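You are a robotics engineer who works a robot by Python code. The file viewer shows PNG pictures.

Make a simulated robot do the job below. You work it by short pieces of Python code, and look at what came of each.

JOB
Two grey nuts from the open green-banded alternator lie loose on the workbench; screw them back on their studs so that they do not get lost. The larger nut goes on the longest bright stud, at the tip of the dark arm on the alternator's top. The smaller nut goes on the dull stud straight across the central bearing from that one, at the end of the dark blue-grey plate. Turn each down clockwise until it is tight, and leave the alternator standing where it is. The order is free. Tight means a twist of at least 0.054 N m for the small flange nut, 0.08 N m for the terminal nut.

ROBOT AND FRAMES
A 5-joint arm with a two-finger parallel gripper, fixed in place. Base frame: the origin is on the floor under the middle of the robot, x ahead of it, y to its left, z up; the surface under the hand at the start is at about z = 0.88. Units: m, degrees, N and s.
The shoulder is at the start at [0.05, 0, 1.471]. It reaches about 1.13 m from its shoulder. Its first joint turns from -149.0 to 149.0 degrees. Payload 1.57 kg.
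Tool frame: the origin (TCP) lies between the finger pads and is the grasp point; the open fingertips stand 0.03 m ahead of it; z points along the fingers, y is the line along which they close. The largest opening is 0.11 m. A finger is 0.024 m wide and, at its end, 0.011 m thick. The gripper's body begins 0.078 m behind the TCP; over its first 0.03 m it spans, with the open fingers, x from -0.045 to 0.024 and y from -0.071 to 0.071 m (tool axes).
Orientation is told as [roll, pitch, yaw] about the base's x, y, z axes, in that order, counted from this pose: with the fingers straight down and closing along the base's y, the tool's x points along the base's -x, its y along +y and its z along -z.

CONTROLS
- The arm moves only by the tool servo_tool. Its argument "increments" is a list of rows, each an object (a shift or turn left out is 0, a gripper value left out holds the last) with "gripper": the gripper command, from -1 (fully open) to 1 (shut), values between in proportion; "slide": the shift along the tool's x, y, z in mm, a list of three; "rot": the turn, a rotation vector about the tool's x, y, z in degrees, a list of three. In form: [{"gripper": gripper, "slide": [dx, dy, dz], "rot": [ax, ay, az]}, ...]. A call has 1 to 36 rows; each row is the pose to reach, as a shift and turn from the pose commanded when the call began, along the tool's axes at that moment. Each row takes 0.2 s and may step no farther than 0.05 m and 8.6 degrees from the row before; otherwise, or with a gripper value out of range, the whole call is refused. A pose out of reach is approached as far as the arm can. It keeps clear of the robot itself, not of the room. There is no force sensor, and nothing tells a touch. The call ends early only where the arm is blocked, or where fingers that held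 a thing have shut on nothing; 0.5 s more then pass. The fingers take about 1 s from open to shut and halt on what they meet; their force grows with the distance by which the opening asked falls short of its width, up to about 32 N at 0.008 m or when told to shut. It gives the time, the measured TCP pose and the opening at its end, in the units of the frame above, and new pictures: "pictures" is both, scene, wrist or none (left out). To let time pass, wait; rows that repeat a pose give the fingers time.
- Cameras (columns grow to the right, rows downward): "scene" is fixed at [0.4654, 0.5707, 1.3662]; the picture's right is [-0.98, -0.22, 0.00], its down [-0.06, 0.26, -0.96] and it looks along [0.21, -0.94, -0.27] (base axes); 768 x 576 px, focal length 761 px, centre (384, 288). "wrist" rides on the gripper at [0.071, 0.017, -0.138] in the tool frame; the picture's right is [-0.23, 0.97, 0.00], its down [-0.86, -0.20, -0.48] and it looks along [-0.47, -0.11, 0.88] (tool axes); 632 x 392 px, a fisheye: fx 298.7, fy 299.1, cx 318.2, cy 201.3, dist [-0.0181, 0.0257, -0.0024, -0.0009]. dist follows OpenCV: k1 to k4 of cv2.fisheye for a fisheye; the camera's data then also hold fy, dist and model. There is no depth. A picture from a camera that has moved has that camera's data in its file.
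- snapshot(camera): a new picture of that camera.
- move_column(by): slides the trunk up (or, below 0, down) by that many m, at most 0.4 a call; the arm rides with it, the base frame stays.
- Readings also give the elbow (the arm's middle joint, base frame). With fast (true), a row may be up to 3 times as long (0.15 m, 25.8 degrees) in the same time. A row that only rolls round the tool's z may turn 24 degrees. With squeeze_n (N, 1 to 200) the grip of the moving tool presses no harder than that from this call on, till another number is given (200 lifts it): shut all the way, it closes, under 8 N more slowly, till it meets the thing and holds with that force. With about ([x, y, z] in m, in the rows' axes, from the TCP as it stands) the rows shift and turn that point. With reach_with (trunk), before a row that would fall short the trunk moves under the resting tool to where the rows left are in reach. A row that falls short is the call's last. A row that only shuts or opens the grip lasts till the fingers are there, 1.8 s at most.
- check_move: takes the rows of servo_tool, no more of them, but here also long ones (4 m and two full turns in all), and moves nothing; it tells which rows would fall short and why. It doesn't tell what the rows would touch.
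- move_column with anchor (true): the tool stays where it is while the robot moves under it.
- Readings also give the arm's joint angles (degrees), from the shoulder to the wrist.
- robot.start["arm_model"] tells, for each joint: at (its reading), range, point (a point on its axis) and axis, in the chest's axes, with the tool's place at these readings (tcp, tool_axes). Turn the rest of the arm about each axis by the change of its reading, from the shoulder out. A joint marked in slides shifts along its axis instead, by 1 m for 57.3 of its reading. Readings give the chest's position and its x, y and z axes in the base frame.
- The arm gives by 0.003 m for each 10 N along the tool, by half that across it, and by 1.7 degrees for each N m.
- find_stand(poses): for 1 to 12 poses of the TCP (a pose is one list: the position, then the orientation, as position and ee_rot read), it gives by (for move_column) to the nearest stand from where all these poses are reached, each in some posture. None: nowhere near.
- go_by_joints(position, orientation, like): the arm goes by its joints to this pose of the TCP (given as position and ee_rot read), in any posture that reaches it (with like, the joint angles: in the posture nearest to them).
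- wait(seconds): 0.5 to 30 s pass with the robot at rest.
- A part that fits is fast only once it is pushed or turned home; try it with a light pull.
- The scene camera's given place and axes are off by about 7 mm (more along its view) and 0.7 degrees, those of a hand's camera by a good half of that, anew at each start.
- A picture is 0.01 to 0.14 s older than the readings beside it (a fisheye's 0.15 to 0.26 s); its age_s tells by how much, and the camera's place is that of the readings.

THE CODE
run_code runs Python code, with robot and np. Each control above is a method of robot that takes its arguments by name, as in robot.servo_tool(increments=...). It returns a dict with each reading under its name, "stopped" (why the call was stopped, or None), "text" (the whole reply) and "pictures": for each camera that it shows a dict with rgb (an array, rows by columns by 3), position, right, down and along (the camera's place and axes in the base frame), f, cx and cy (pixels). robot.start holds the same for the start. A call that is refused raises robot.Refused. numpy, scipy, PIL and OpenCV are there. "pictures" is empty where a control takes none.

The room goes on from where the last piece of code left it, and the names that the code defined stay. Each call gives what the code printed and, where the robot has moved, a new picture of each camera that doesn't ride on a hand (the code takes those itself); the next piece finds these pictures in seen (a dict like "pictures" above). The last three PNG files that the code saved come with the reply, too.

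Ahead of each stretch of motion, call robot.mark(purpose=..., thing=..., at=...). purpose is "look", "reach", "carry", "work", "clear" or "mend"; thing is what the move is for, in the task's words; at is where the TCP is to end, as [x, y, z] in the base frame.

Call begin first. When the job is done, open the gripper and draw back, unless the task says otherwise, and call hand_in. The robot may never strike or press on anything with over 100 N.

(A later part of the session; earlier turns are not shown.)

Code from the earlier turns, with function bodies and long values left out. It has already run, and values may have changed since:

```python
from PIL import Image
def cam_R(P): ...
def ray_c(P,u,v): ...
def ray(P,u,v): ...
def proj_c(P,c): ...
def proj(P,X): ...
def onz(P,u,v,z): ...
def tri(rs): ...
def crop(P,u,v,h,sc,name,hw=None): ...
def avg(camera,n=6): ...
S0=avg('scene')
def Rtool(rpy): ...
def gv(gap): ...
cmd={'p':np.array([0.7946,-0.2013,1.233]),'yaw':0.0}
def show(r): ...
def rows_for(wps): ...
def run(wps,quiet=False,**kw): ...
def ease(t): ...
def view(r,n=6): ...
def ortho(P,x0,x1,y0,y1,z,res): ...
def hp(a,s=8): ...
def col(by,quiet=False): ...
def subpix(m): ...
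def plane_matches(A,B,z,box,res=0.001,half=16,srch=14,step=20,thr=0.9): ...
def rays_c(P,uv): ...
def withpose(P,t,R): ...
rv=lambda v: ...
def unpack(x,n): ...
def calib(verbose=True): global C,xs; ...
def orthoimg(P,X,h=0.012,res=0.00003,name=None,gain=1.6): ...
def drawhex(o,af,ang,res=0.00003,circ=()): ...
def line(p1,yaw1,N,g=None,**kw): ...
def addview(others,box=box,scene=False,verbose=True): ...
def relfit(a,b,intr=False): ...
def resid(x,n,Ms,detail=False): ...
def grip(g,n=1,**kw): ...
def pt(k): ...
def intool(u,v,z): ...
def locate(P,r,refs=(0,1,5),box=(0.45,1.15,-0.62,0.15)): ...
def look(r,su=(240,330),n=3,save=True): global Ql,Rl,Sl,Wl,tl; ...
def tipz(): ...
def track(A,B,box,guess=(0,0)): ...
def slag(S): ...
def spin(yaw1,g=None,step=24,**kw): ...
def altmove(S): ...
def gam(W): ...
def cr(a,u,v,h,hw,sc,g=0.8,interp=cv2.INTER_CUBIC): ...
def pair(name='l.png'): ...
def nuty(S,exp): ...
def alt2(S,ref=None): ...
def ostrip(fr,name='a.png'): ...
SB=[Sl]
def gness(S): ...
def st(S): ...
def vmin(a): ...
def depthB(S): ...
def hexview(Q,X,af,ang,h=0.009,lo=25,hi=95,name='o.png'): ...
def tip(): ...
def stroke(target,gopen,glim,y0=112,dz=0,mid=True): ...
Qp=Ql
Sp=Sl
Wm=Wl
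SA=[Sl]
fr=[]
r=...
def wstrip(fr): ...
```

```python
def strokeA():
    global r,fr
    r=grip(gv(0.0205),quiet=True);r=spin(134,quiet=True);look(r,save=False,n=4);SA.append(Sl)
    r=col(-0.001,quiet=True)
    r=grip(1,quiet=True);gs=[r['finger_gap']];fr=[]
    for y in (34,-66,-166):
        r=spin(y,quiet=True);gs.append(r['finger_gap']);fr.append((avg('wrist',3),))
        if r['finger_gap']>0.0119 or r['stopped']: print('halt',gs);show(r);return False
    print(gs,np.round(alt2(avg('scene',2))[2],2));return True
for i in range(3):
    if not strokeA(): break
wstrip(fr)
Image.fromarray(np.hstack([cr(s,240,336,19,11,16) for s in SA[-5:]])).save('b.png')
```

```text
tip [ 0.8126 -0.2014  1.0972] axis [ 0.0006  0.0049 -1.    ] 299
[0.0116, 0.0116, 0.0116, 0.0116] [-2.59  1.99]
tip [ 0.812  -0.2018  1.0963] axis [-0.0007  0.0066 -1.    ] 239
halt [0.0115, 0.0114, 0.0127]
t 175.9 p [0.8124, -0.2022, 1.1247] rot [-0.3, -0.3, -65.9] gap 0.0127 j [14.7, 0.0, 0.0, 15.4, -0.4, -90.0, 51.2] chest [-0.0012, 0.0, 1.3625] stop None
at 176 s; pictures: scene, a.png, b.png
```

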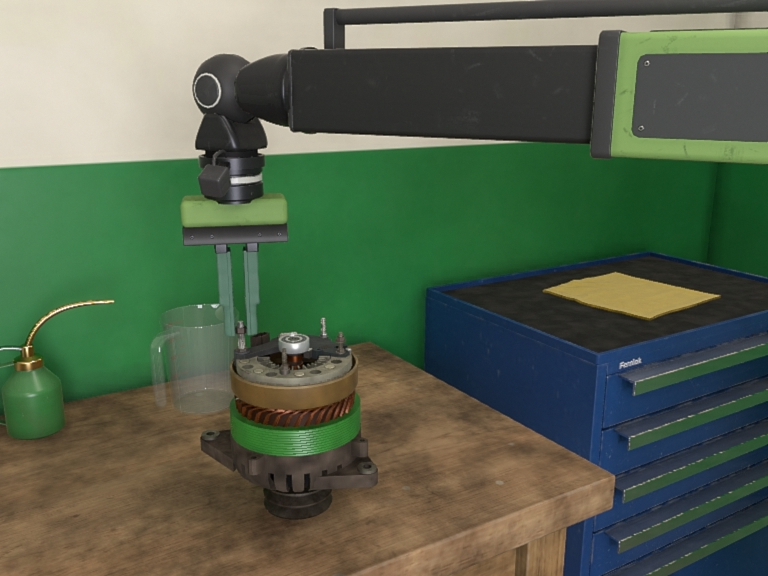

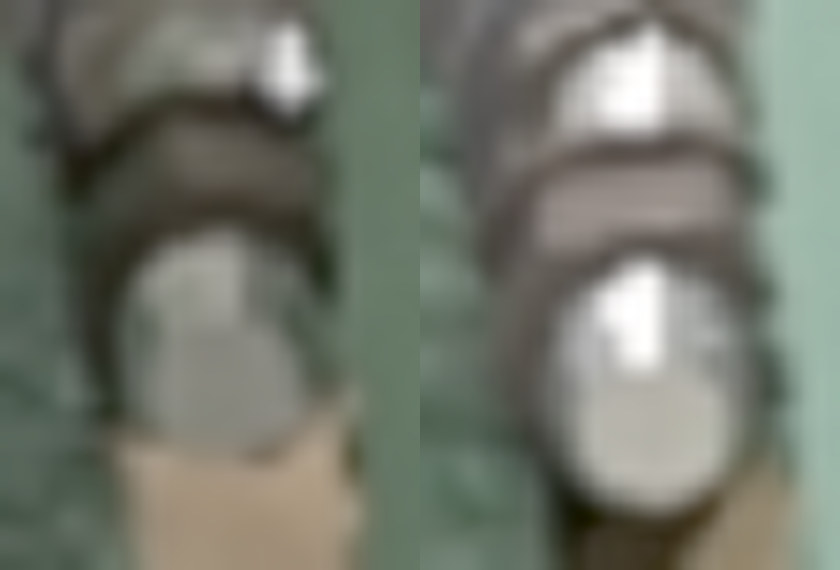

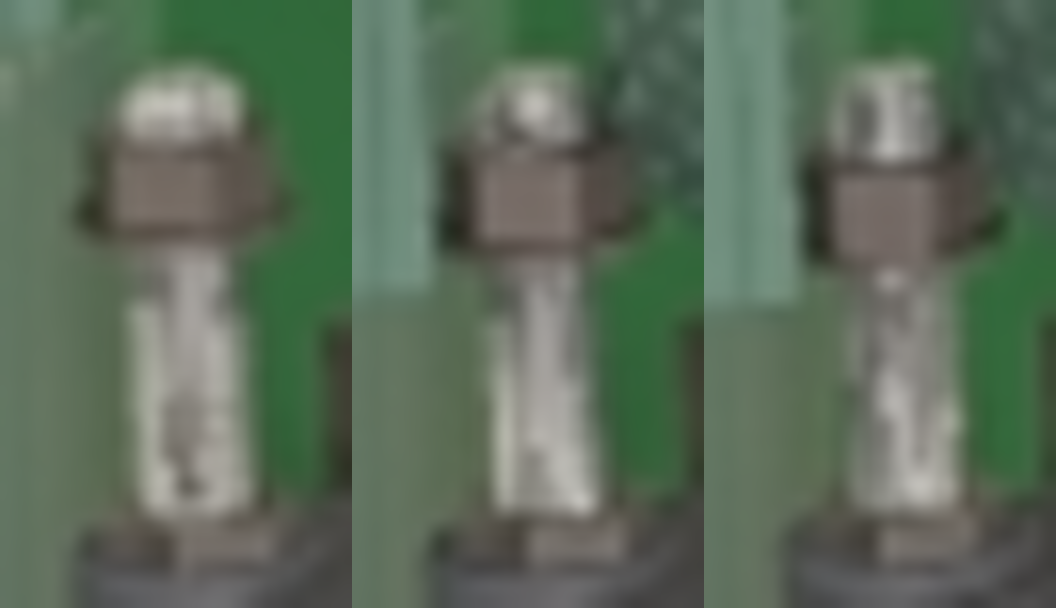

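```python
look(r,save=False);Q1=Ql
for y in (-106,-136):
    r=spin(y,step=16)
r=grip(gv(0.026))
r=robot.wait(seconds=0.5);look(r,save=False,n=6);print(np.round(alt2(Sl),2).tolist())
hexview(Q1,[0.812,-0.2035,1.1015],0.012,-66+20,h=0.012,lo=15,hi=130,name='o1.png');hexview(Ql,[0.812,-0.2035,1.1015],0.012,-66+20,h=0.012,lo=15,hi=130,name='o2.png')
Image.fromarray(np.vstack([np.array(Image.open('o1.png')),np.array(Image.open('o2.png'))])).save('o.png')
```

```text
tip [ 0.812  -0.2036  1.0951] axis [-0.0055 -0.0045 -1.    ] 162
t 177.2 p [0.814, -0.2029, 1.124] rot [0.4, -0.1, -105.4] gap 0.0115 j [14.8, 0.0, 0.0, 15.4, -0.2, -89.6, 90.6] chest [-0.001, 0.0001, 1.3624] stop None
t 178.2 p [0.8148, -0.2015, 1.1239] rot [0.3, 0.4, -135.9] gap 0.0128 j [14.8, 0.0, 0.0, 15.4, 0.1, -89.5, 121.1] chest [0.0018, -0.0005, 1.3638] stop None
t 178.9 p [0.8134, -0.2001, 1.1246] rot [0.0, -0.1, -136.1] gap 0.0255 j [14.7, 0.0, 0.0, 15.4, -0.1, -90.1, 121.3] chest [0.0005, -0.0007, 1.363] stop None
tip [ 0.8127 -0.2012  1.0961] axis [-0.0057  0.0015 -1.    ] 173
[[0.81, -0.92], [0.1, -0.14], [-3.17, 2.21], [2.84, -2.72], [-0.46, 0.16]]
at 179 s; pictures: scene, o1.png, o2.png, o.png
```

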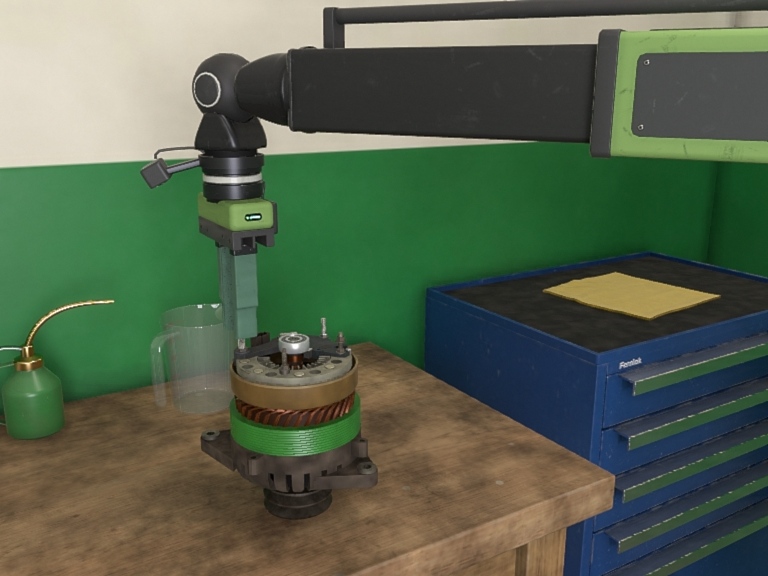

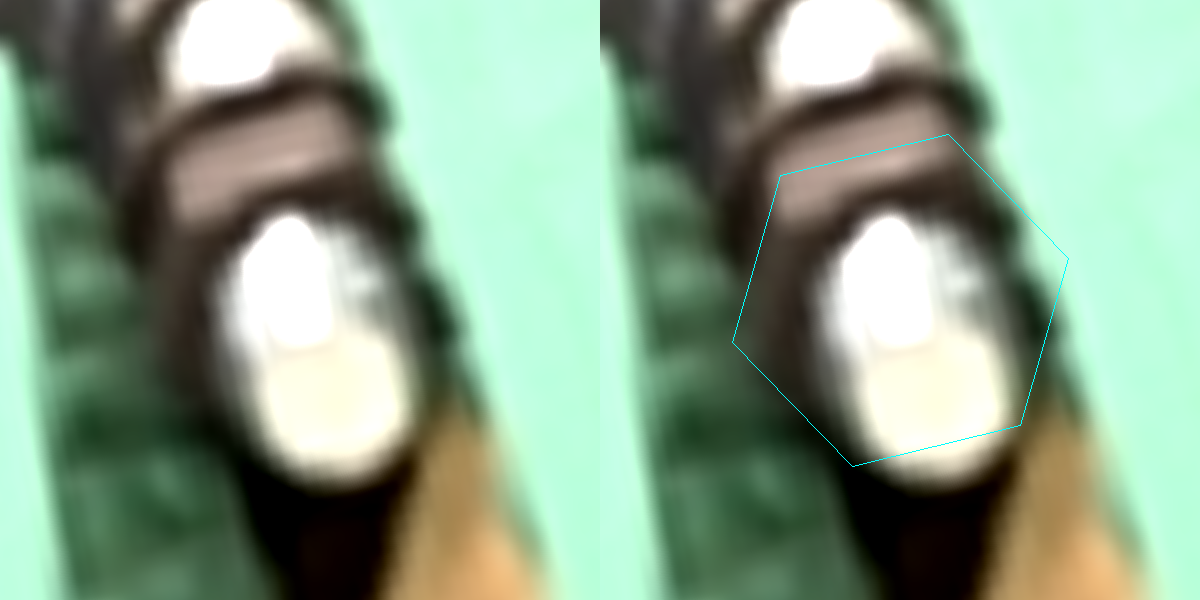

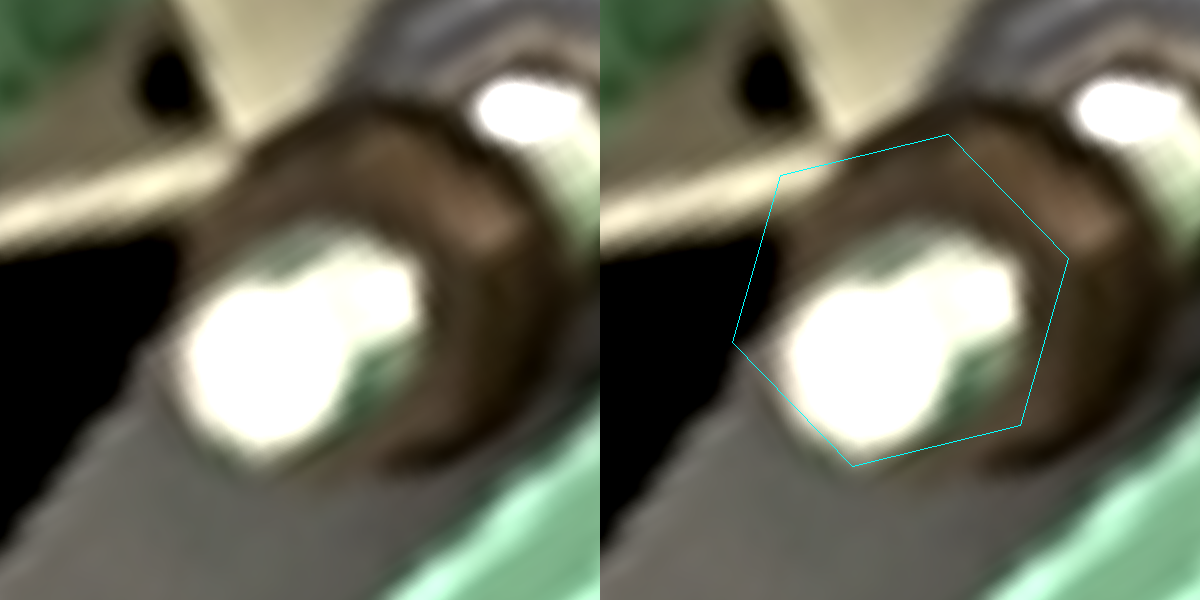

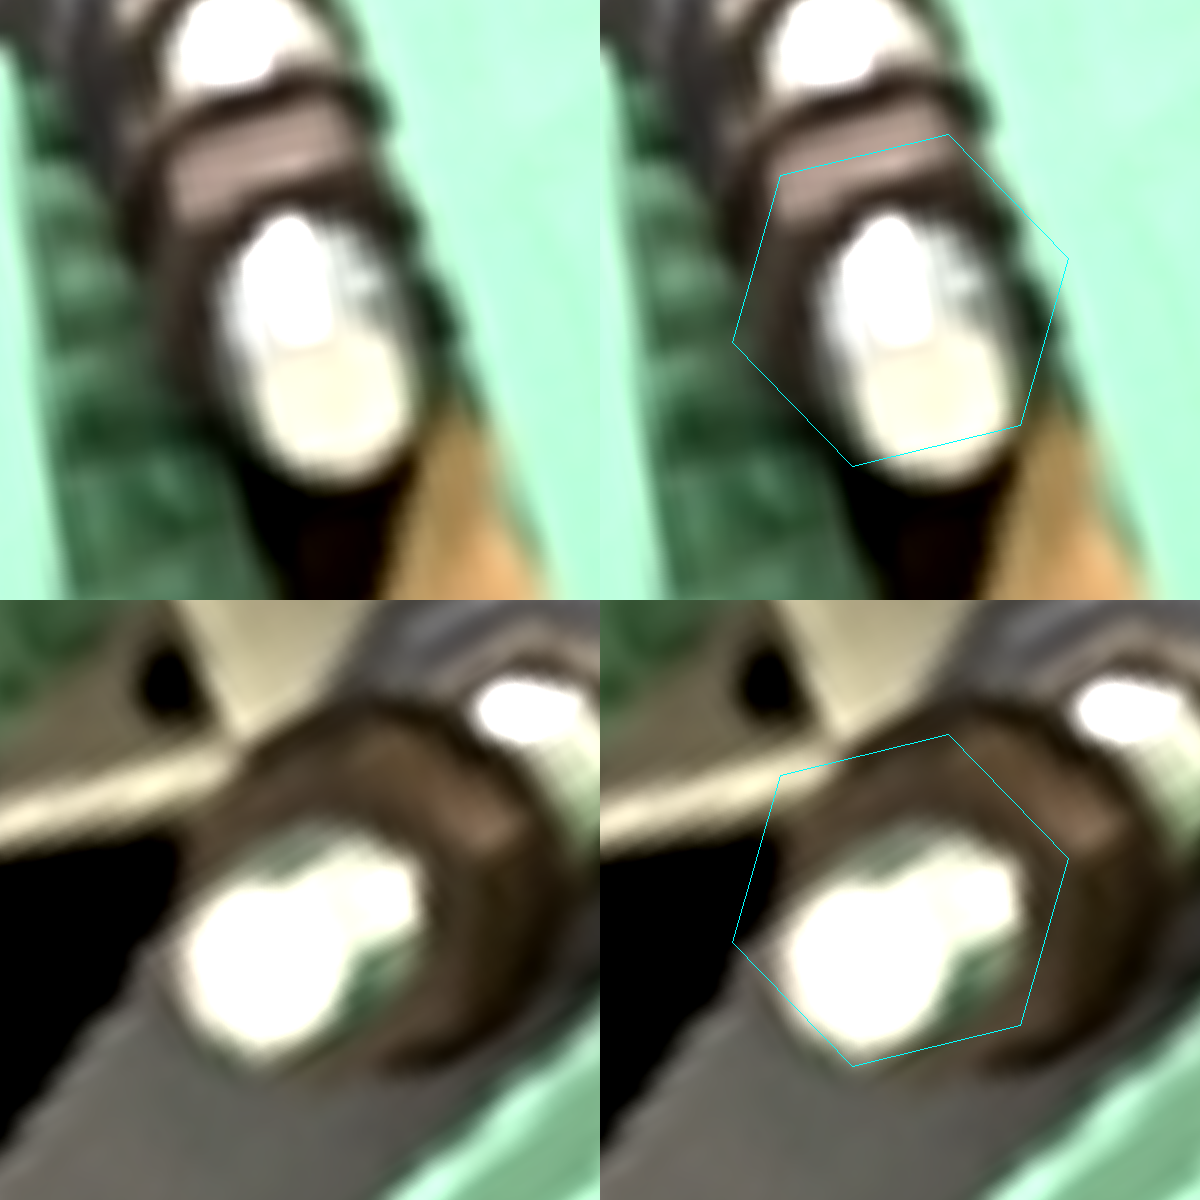

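```python
robot.mark(purpose='clear',thing='larger nut',at=[0.813,-0.201,1.225])
r=col(0.10)
Wf=avg('wrist');Sf=avg('scene')
print(altmove(Sf),alt2(Sf,S0))
Xl=onz(Ql,*proj(Ql,[0.812+(265-300)*0.00004,-0.2035-(365-300)*0.00004,1.1015])[0],1.1068);c0=pt('bearing')[0];l0=pt('long')[0]
print(Xl,np.degrees(np.arctan2(*(Xl-c0)[1::-1])-np.arctan2(*(l0-c0)[1::-1])))
crop(Sf,292,350,42,9,'s.png',72)
Image.fromarray(Wf['rgb']).resize((1264,784),Image.LANCZOS).save('w.png')
```

```text
t 181.0 p [0.8132, -0.2013, 1.2254] rot [0.0, -0.1, -136.0] gap 0.0255 j [14.7, 0.0, 0.0, 15.5, -0.1, -90.1, 121.3] chest [-0.0007, 0.0001, 1.464] stop None
(array([-0.8225,  0.177 ], dtype=float32), array([-5.2773,  4.4521], dtype=float32), array([ 4.9935, -5.0744], dtype=float32)) [[1.0199999809265137, -2.1500000953674316], [0.11999999731779099, -0.029999999329447746], [-5.28000020980835, 4.449999809265137], [4.989999771118164, -5.070000171661377], [-0.07999999821186066, 0.2199999988079071]]
[ 0.8127 -0.2047  1.1068] -7.725977011508007
at 181 s; pictures: scene, s.png, w.png
```

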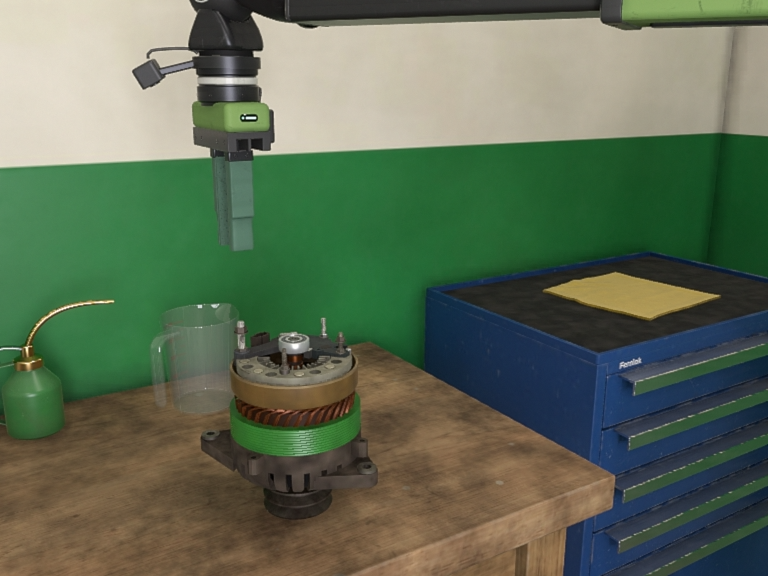

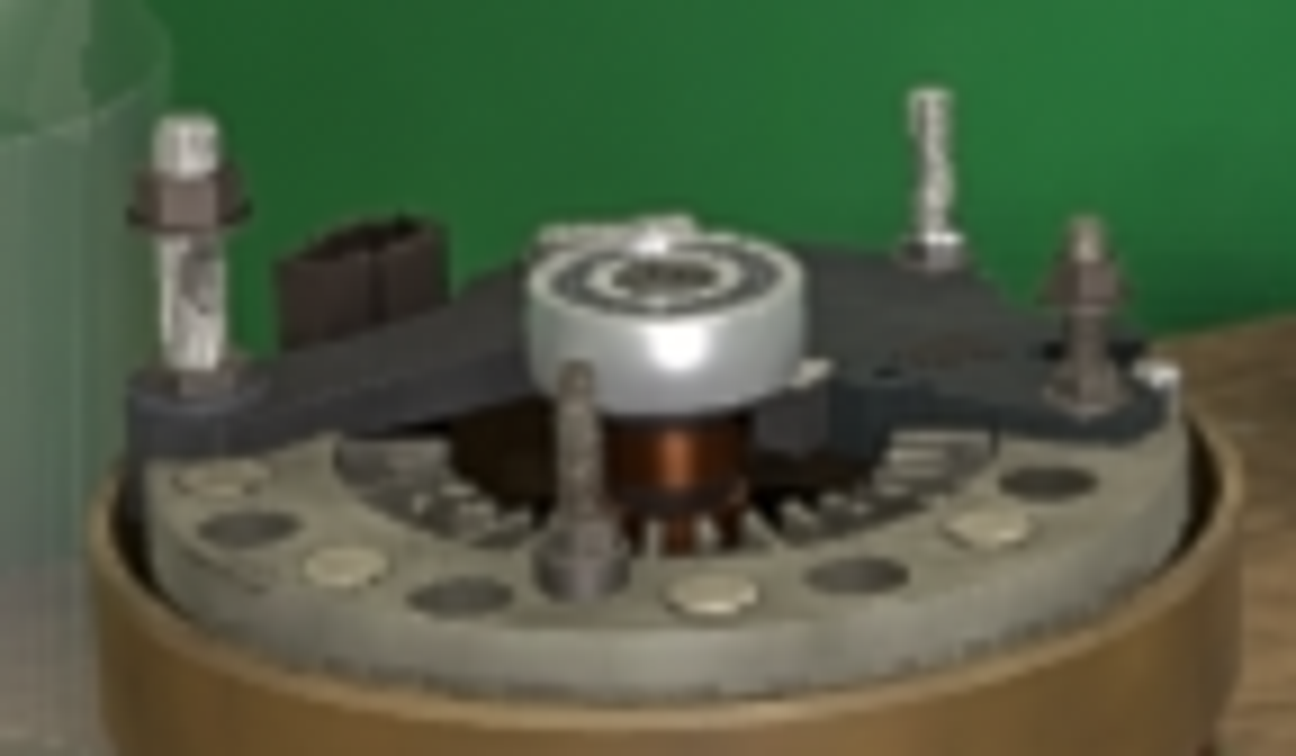

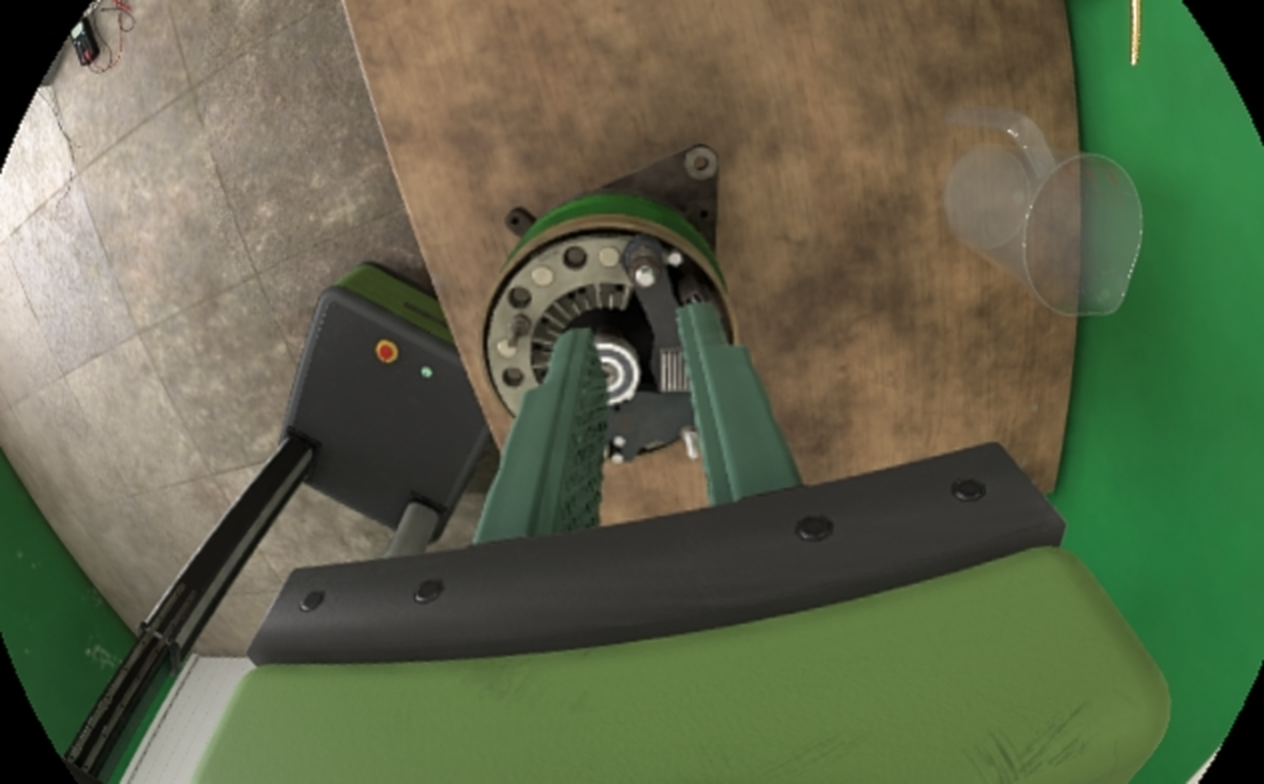

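```python
r=grip(-1)
```

```text
t 182.0 p [0.8129, -0.2014, 1.2251] rot [0.0, -0.1, -136.0] gap 0.1098 j [14.7, 0.0, 0.0, 15.4, -0.1, -90.1, 121.3] chest [-0.0007, 0.0001, 1.4637] stop None
at 182 s; pictures: scene
```

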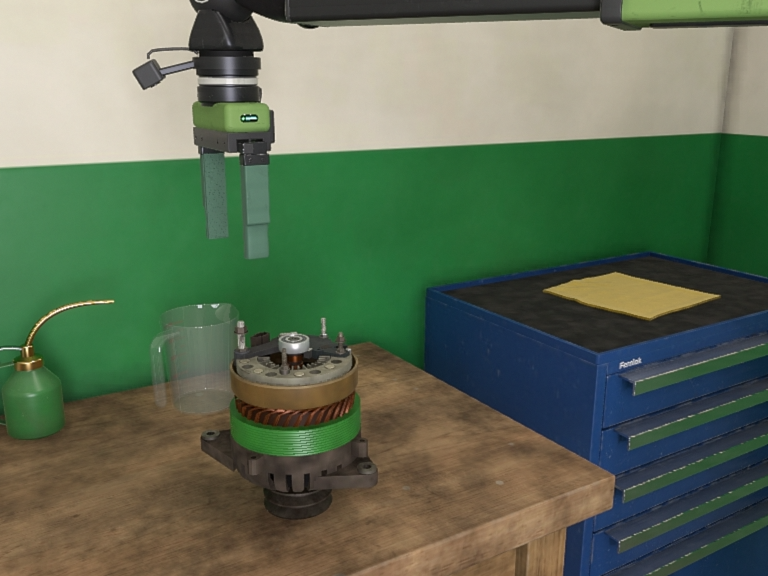

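Request:
hand_in()

```text
Handed in.
```

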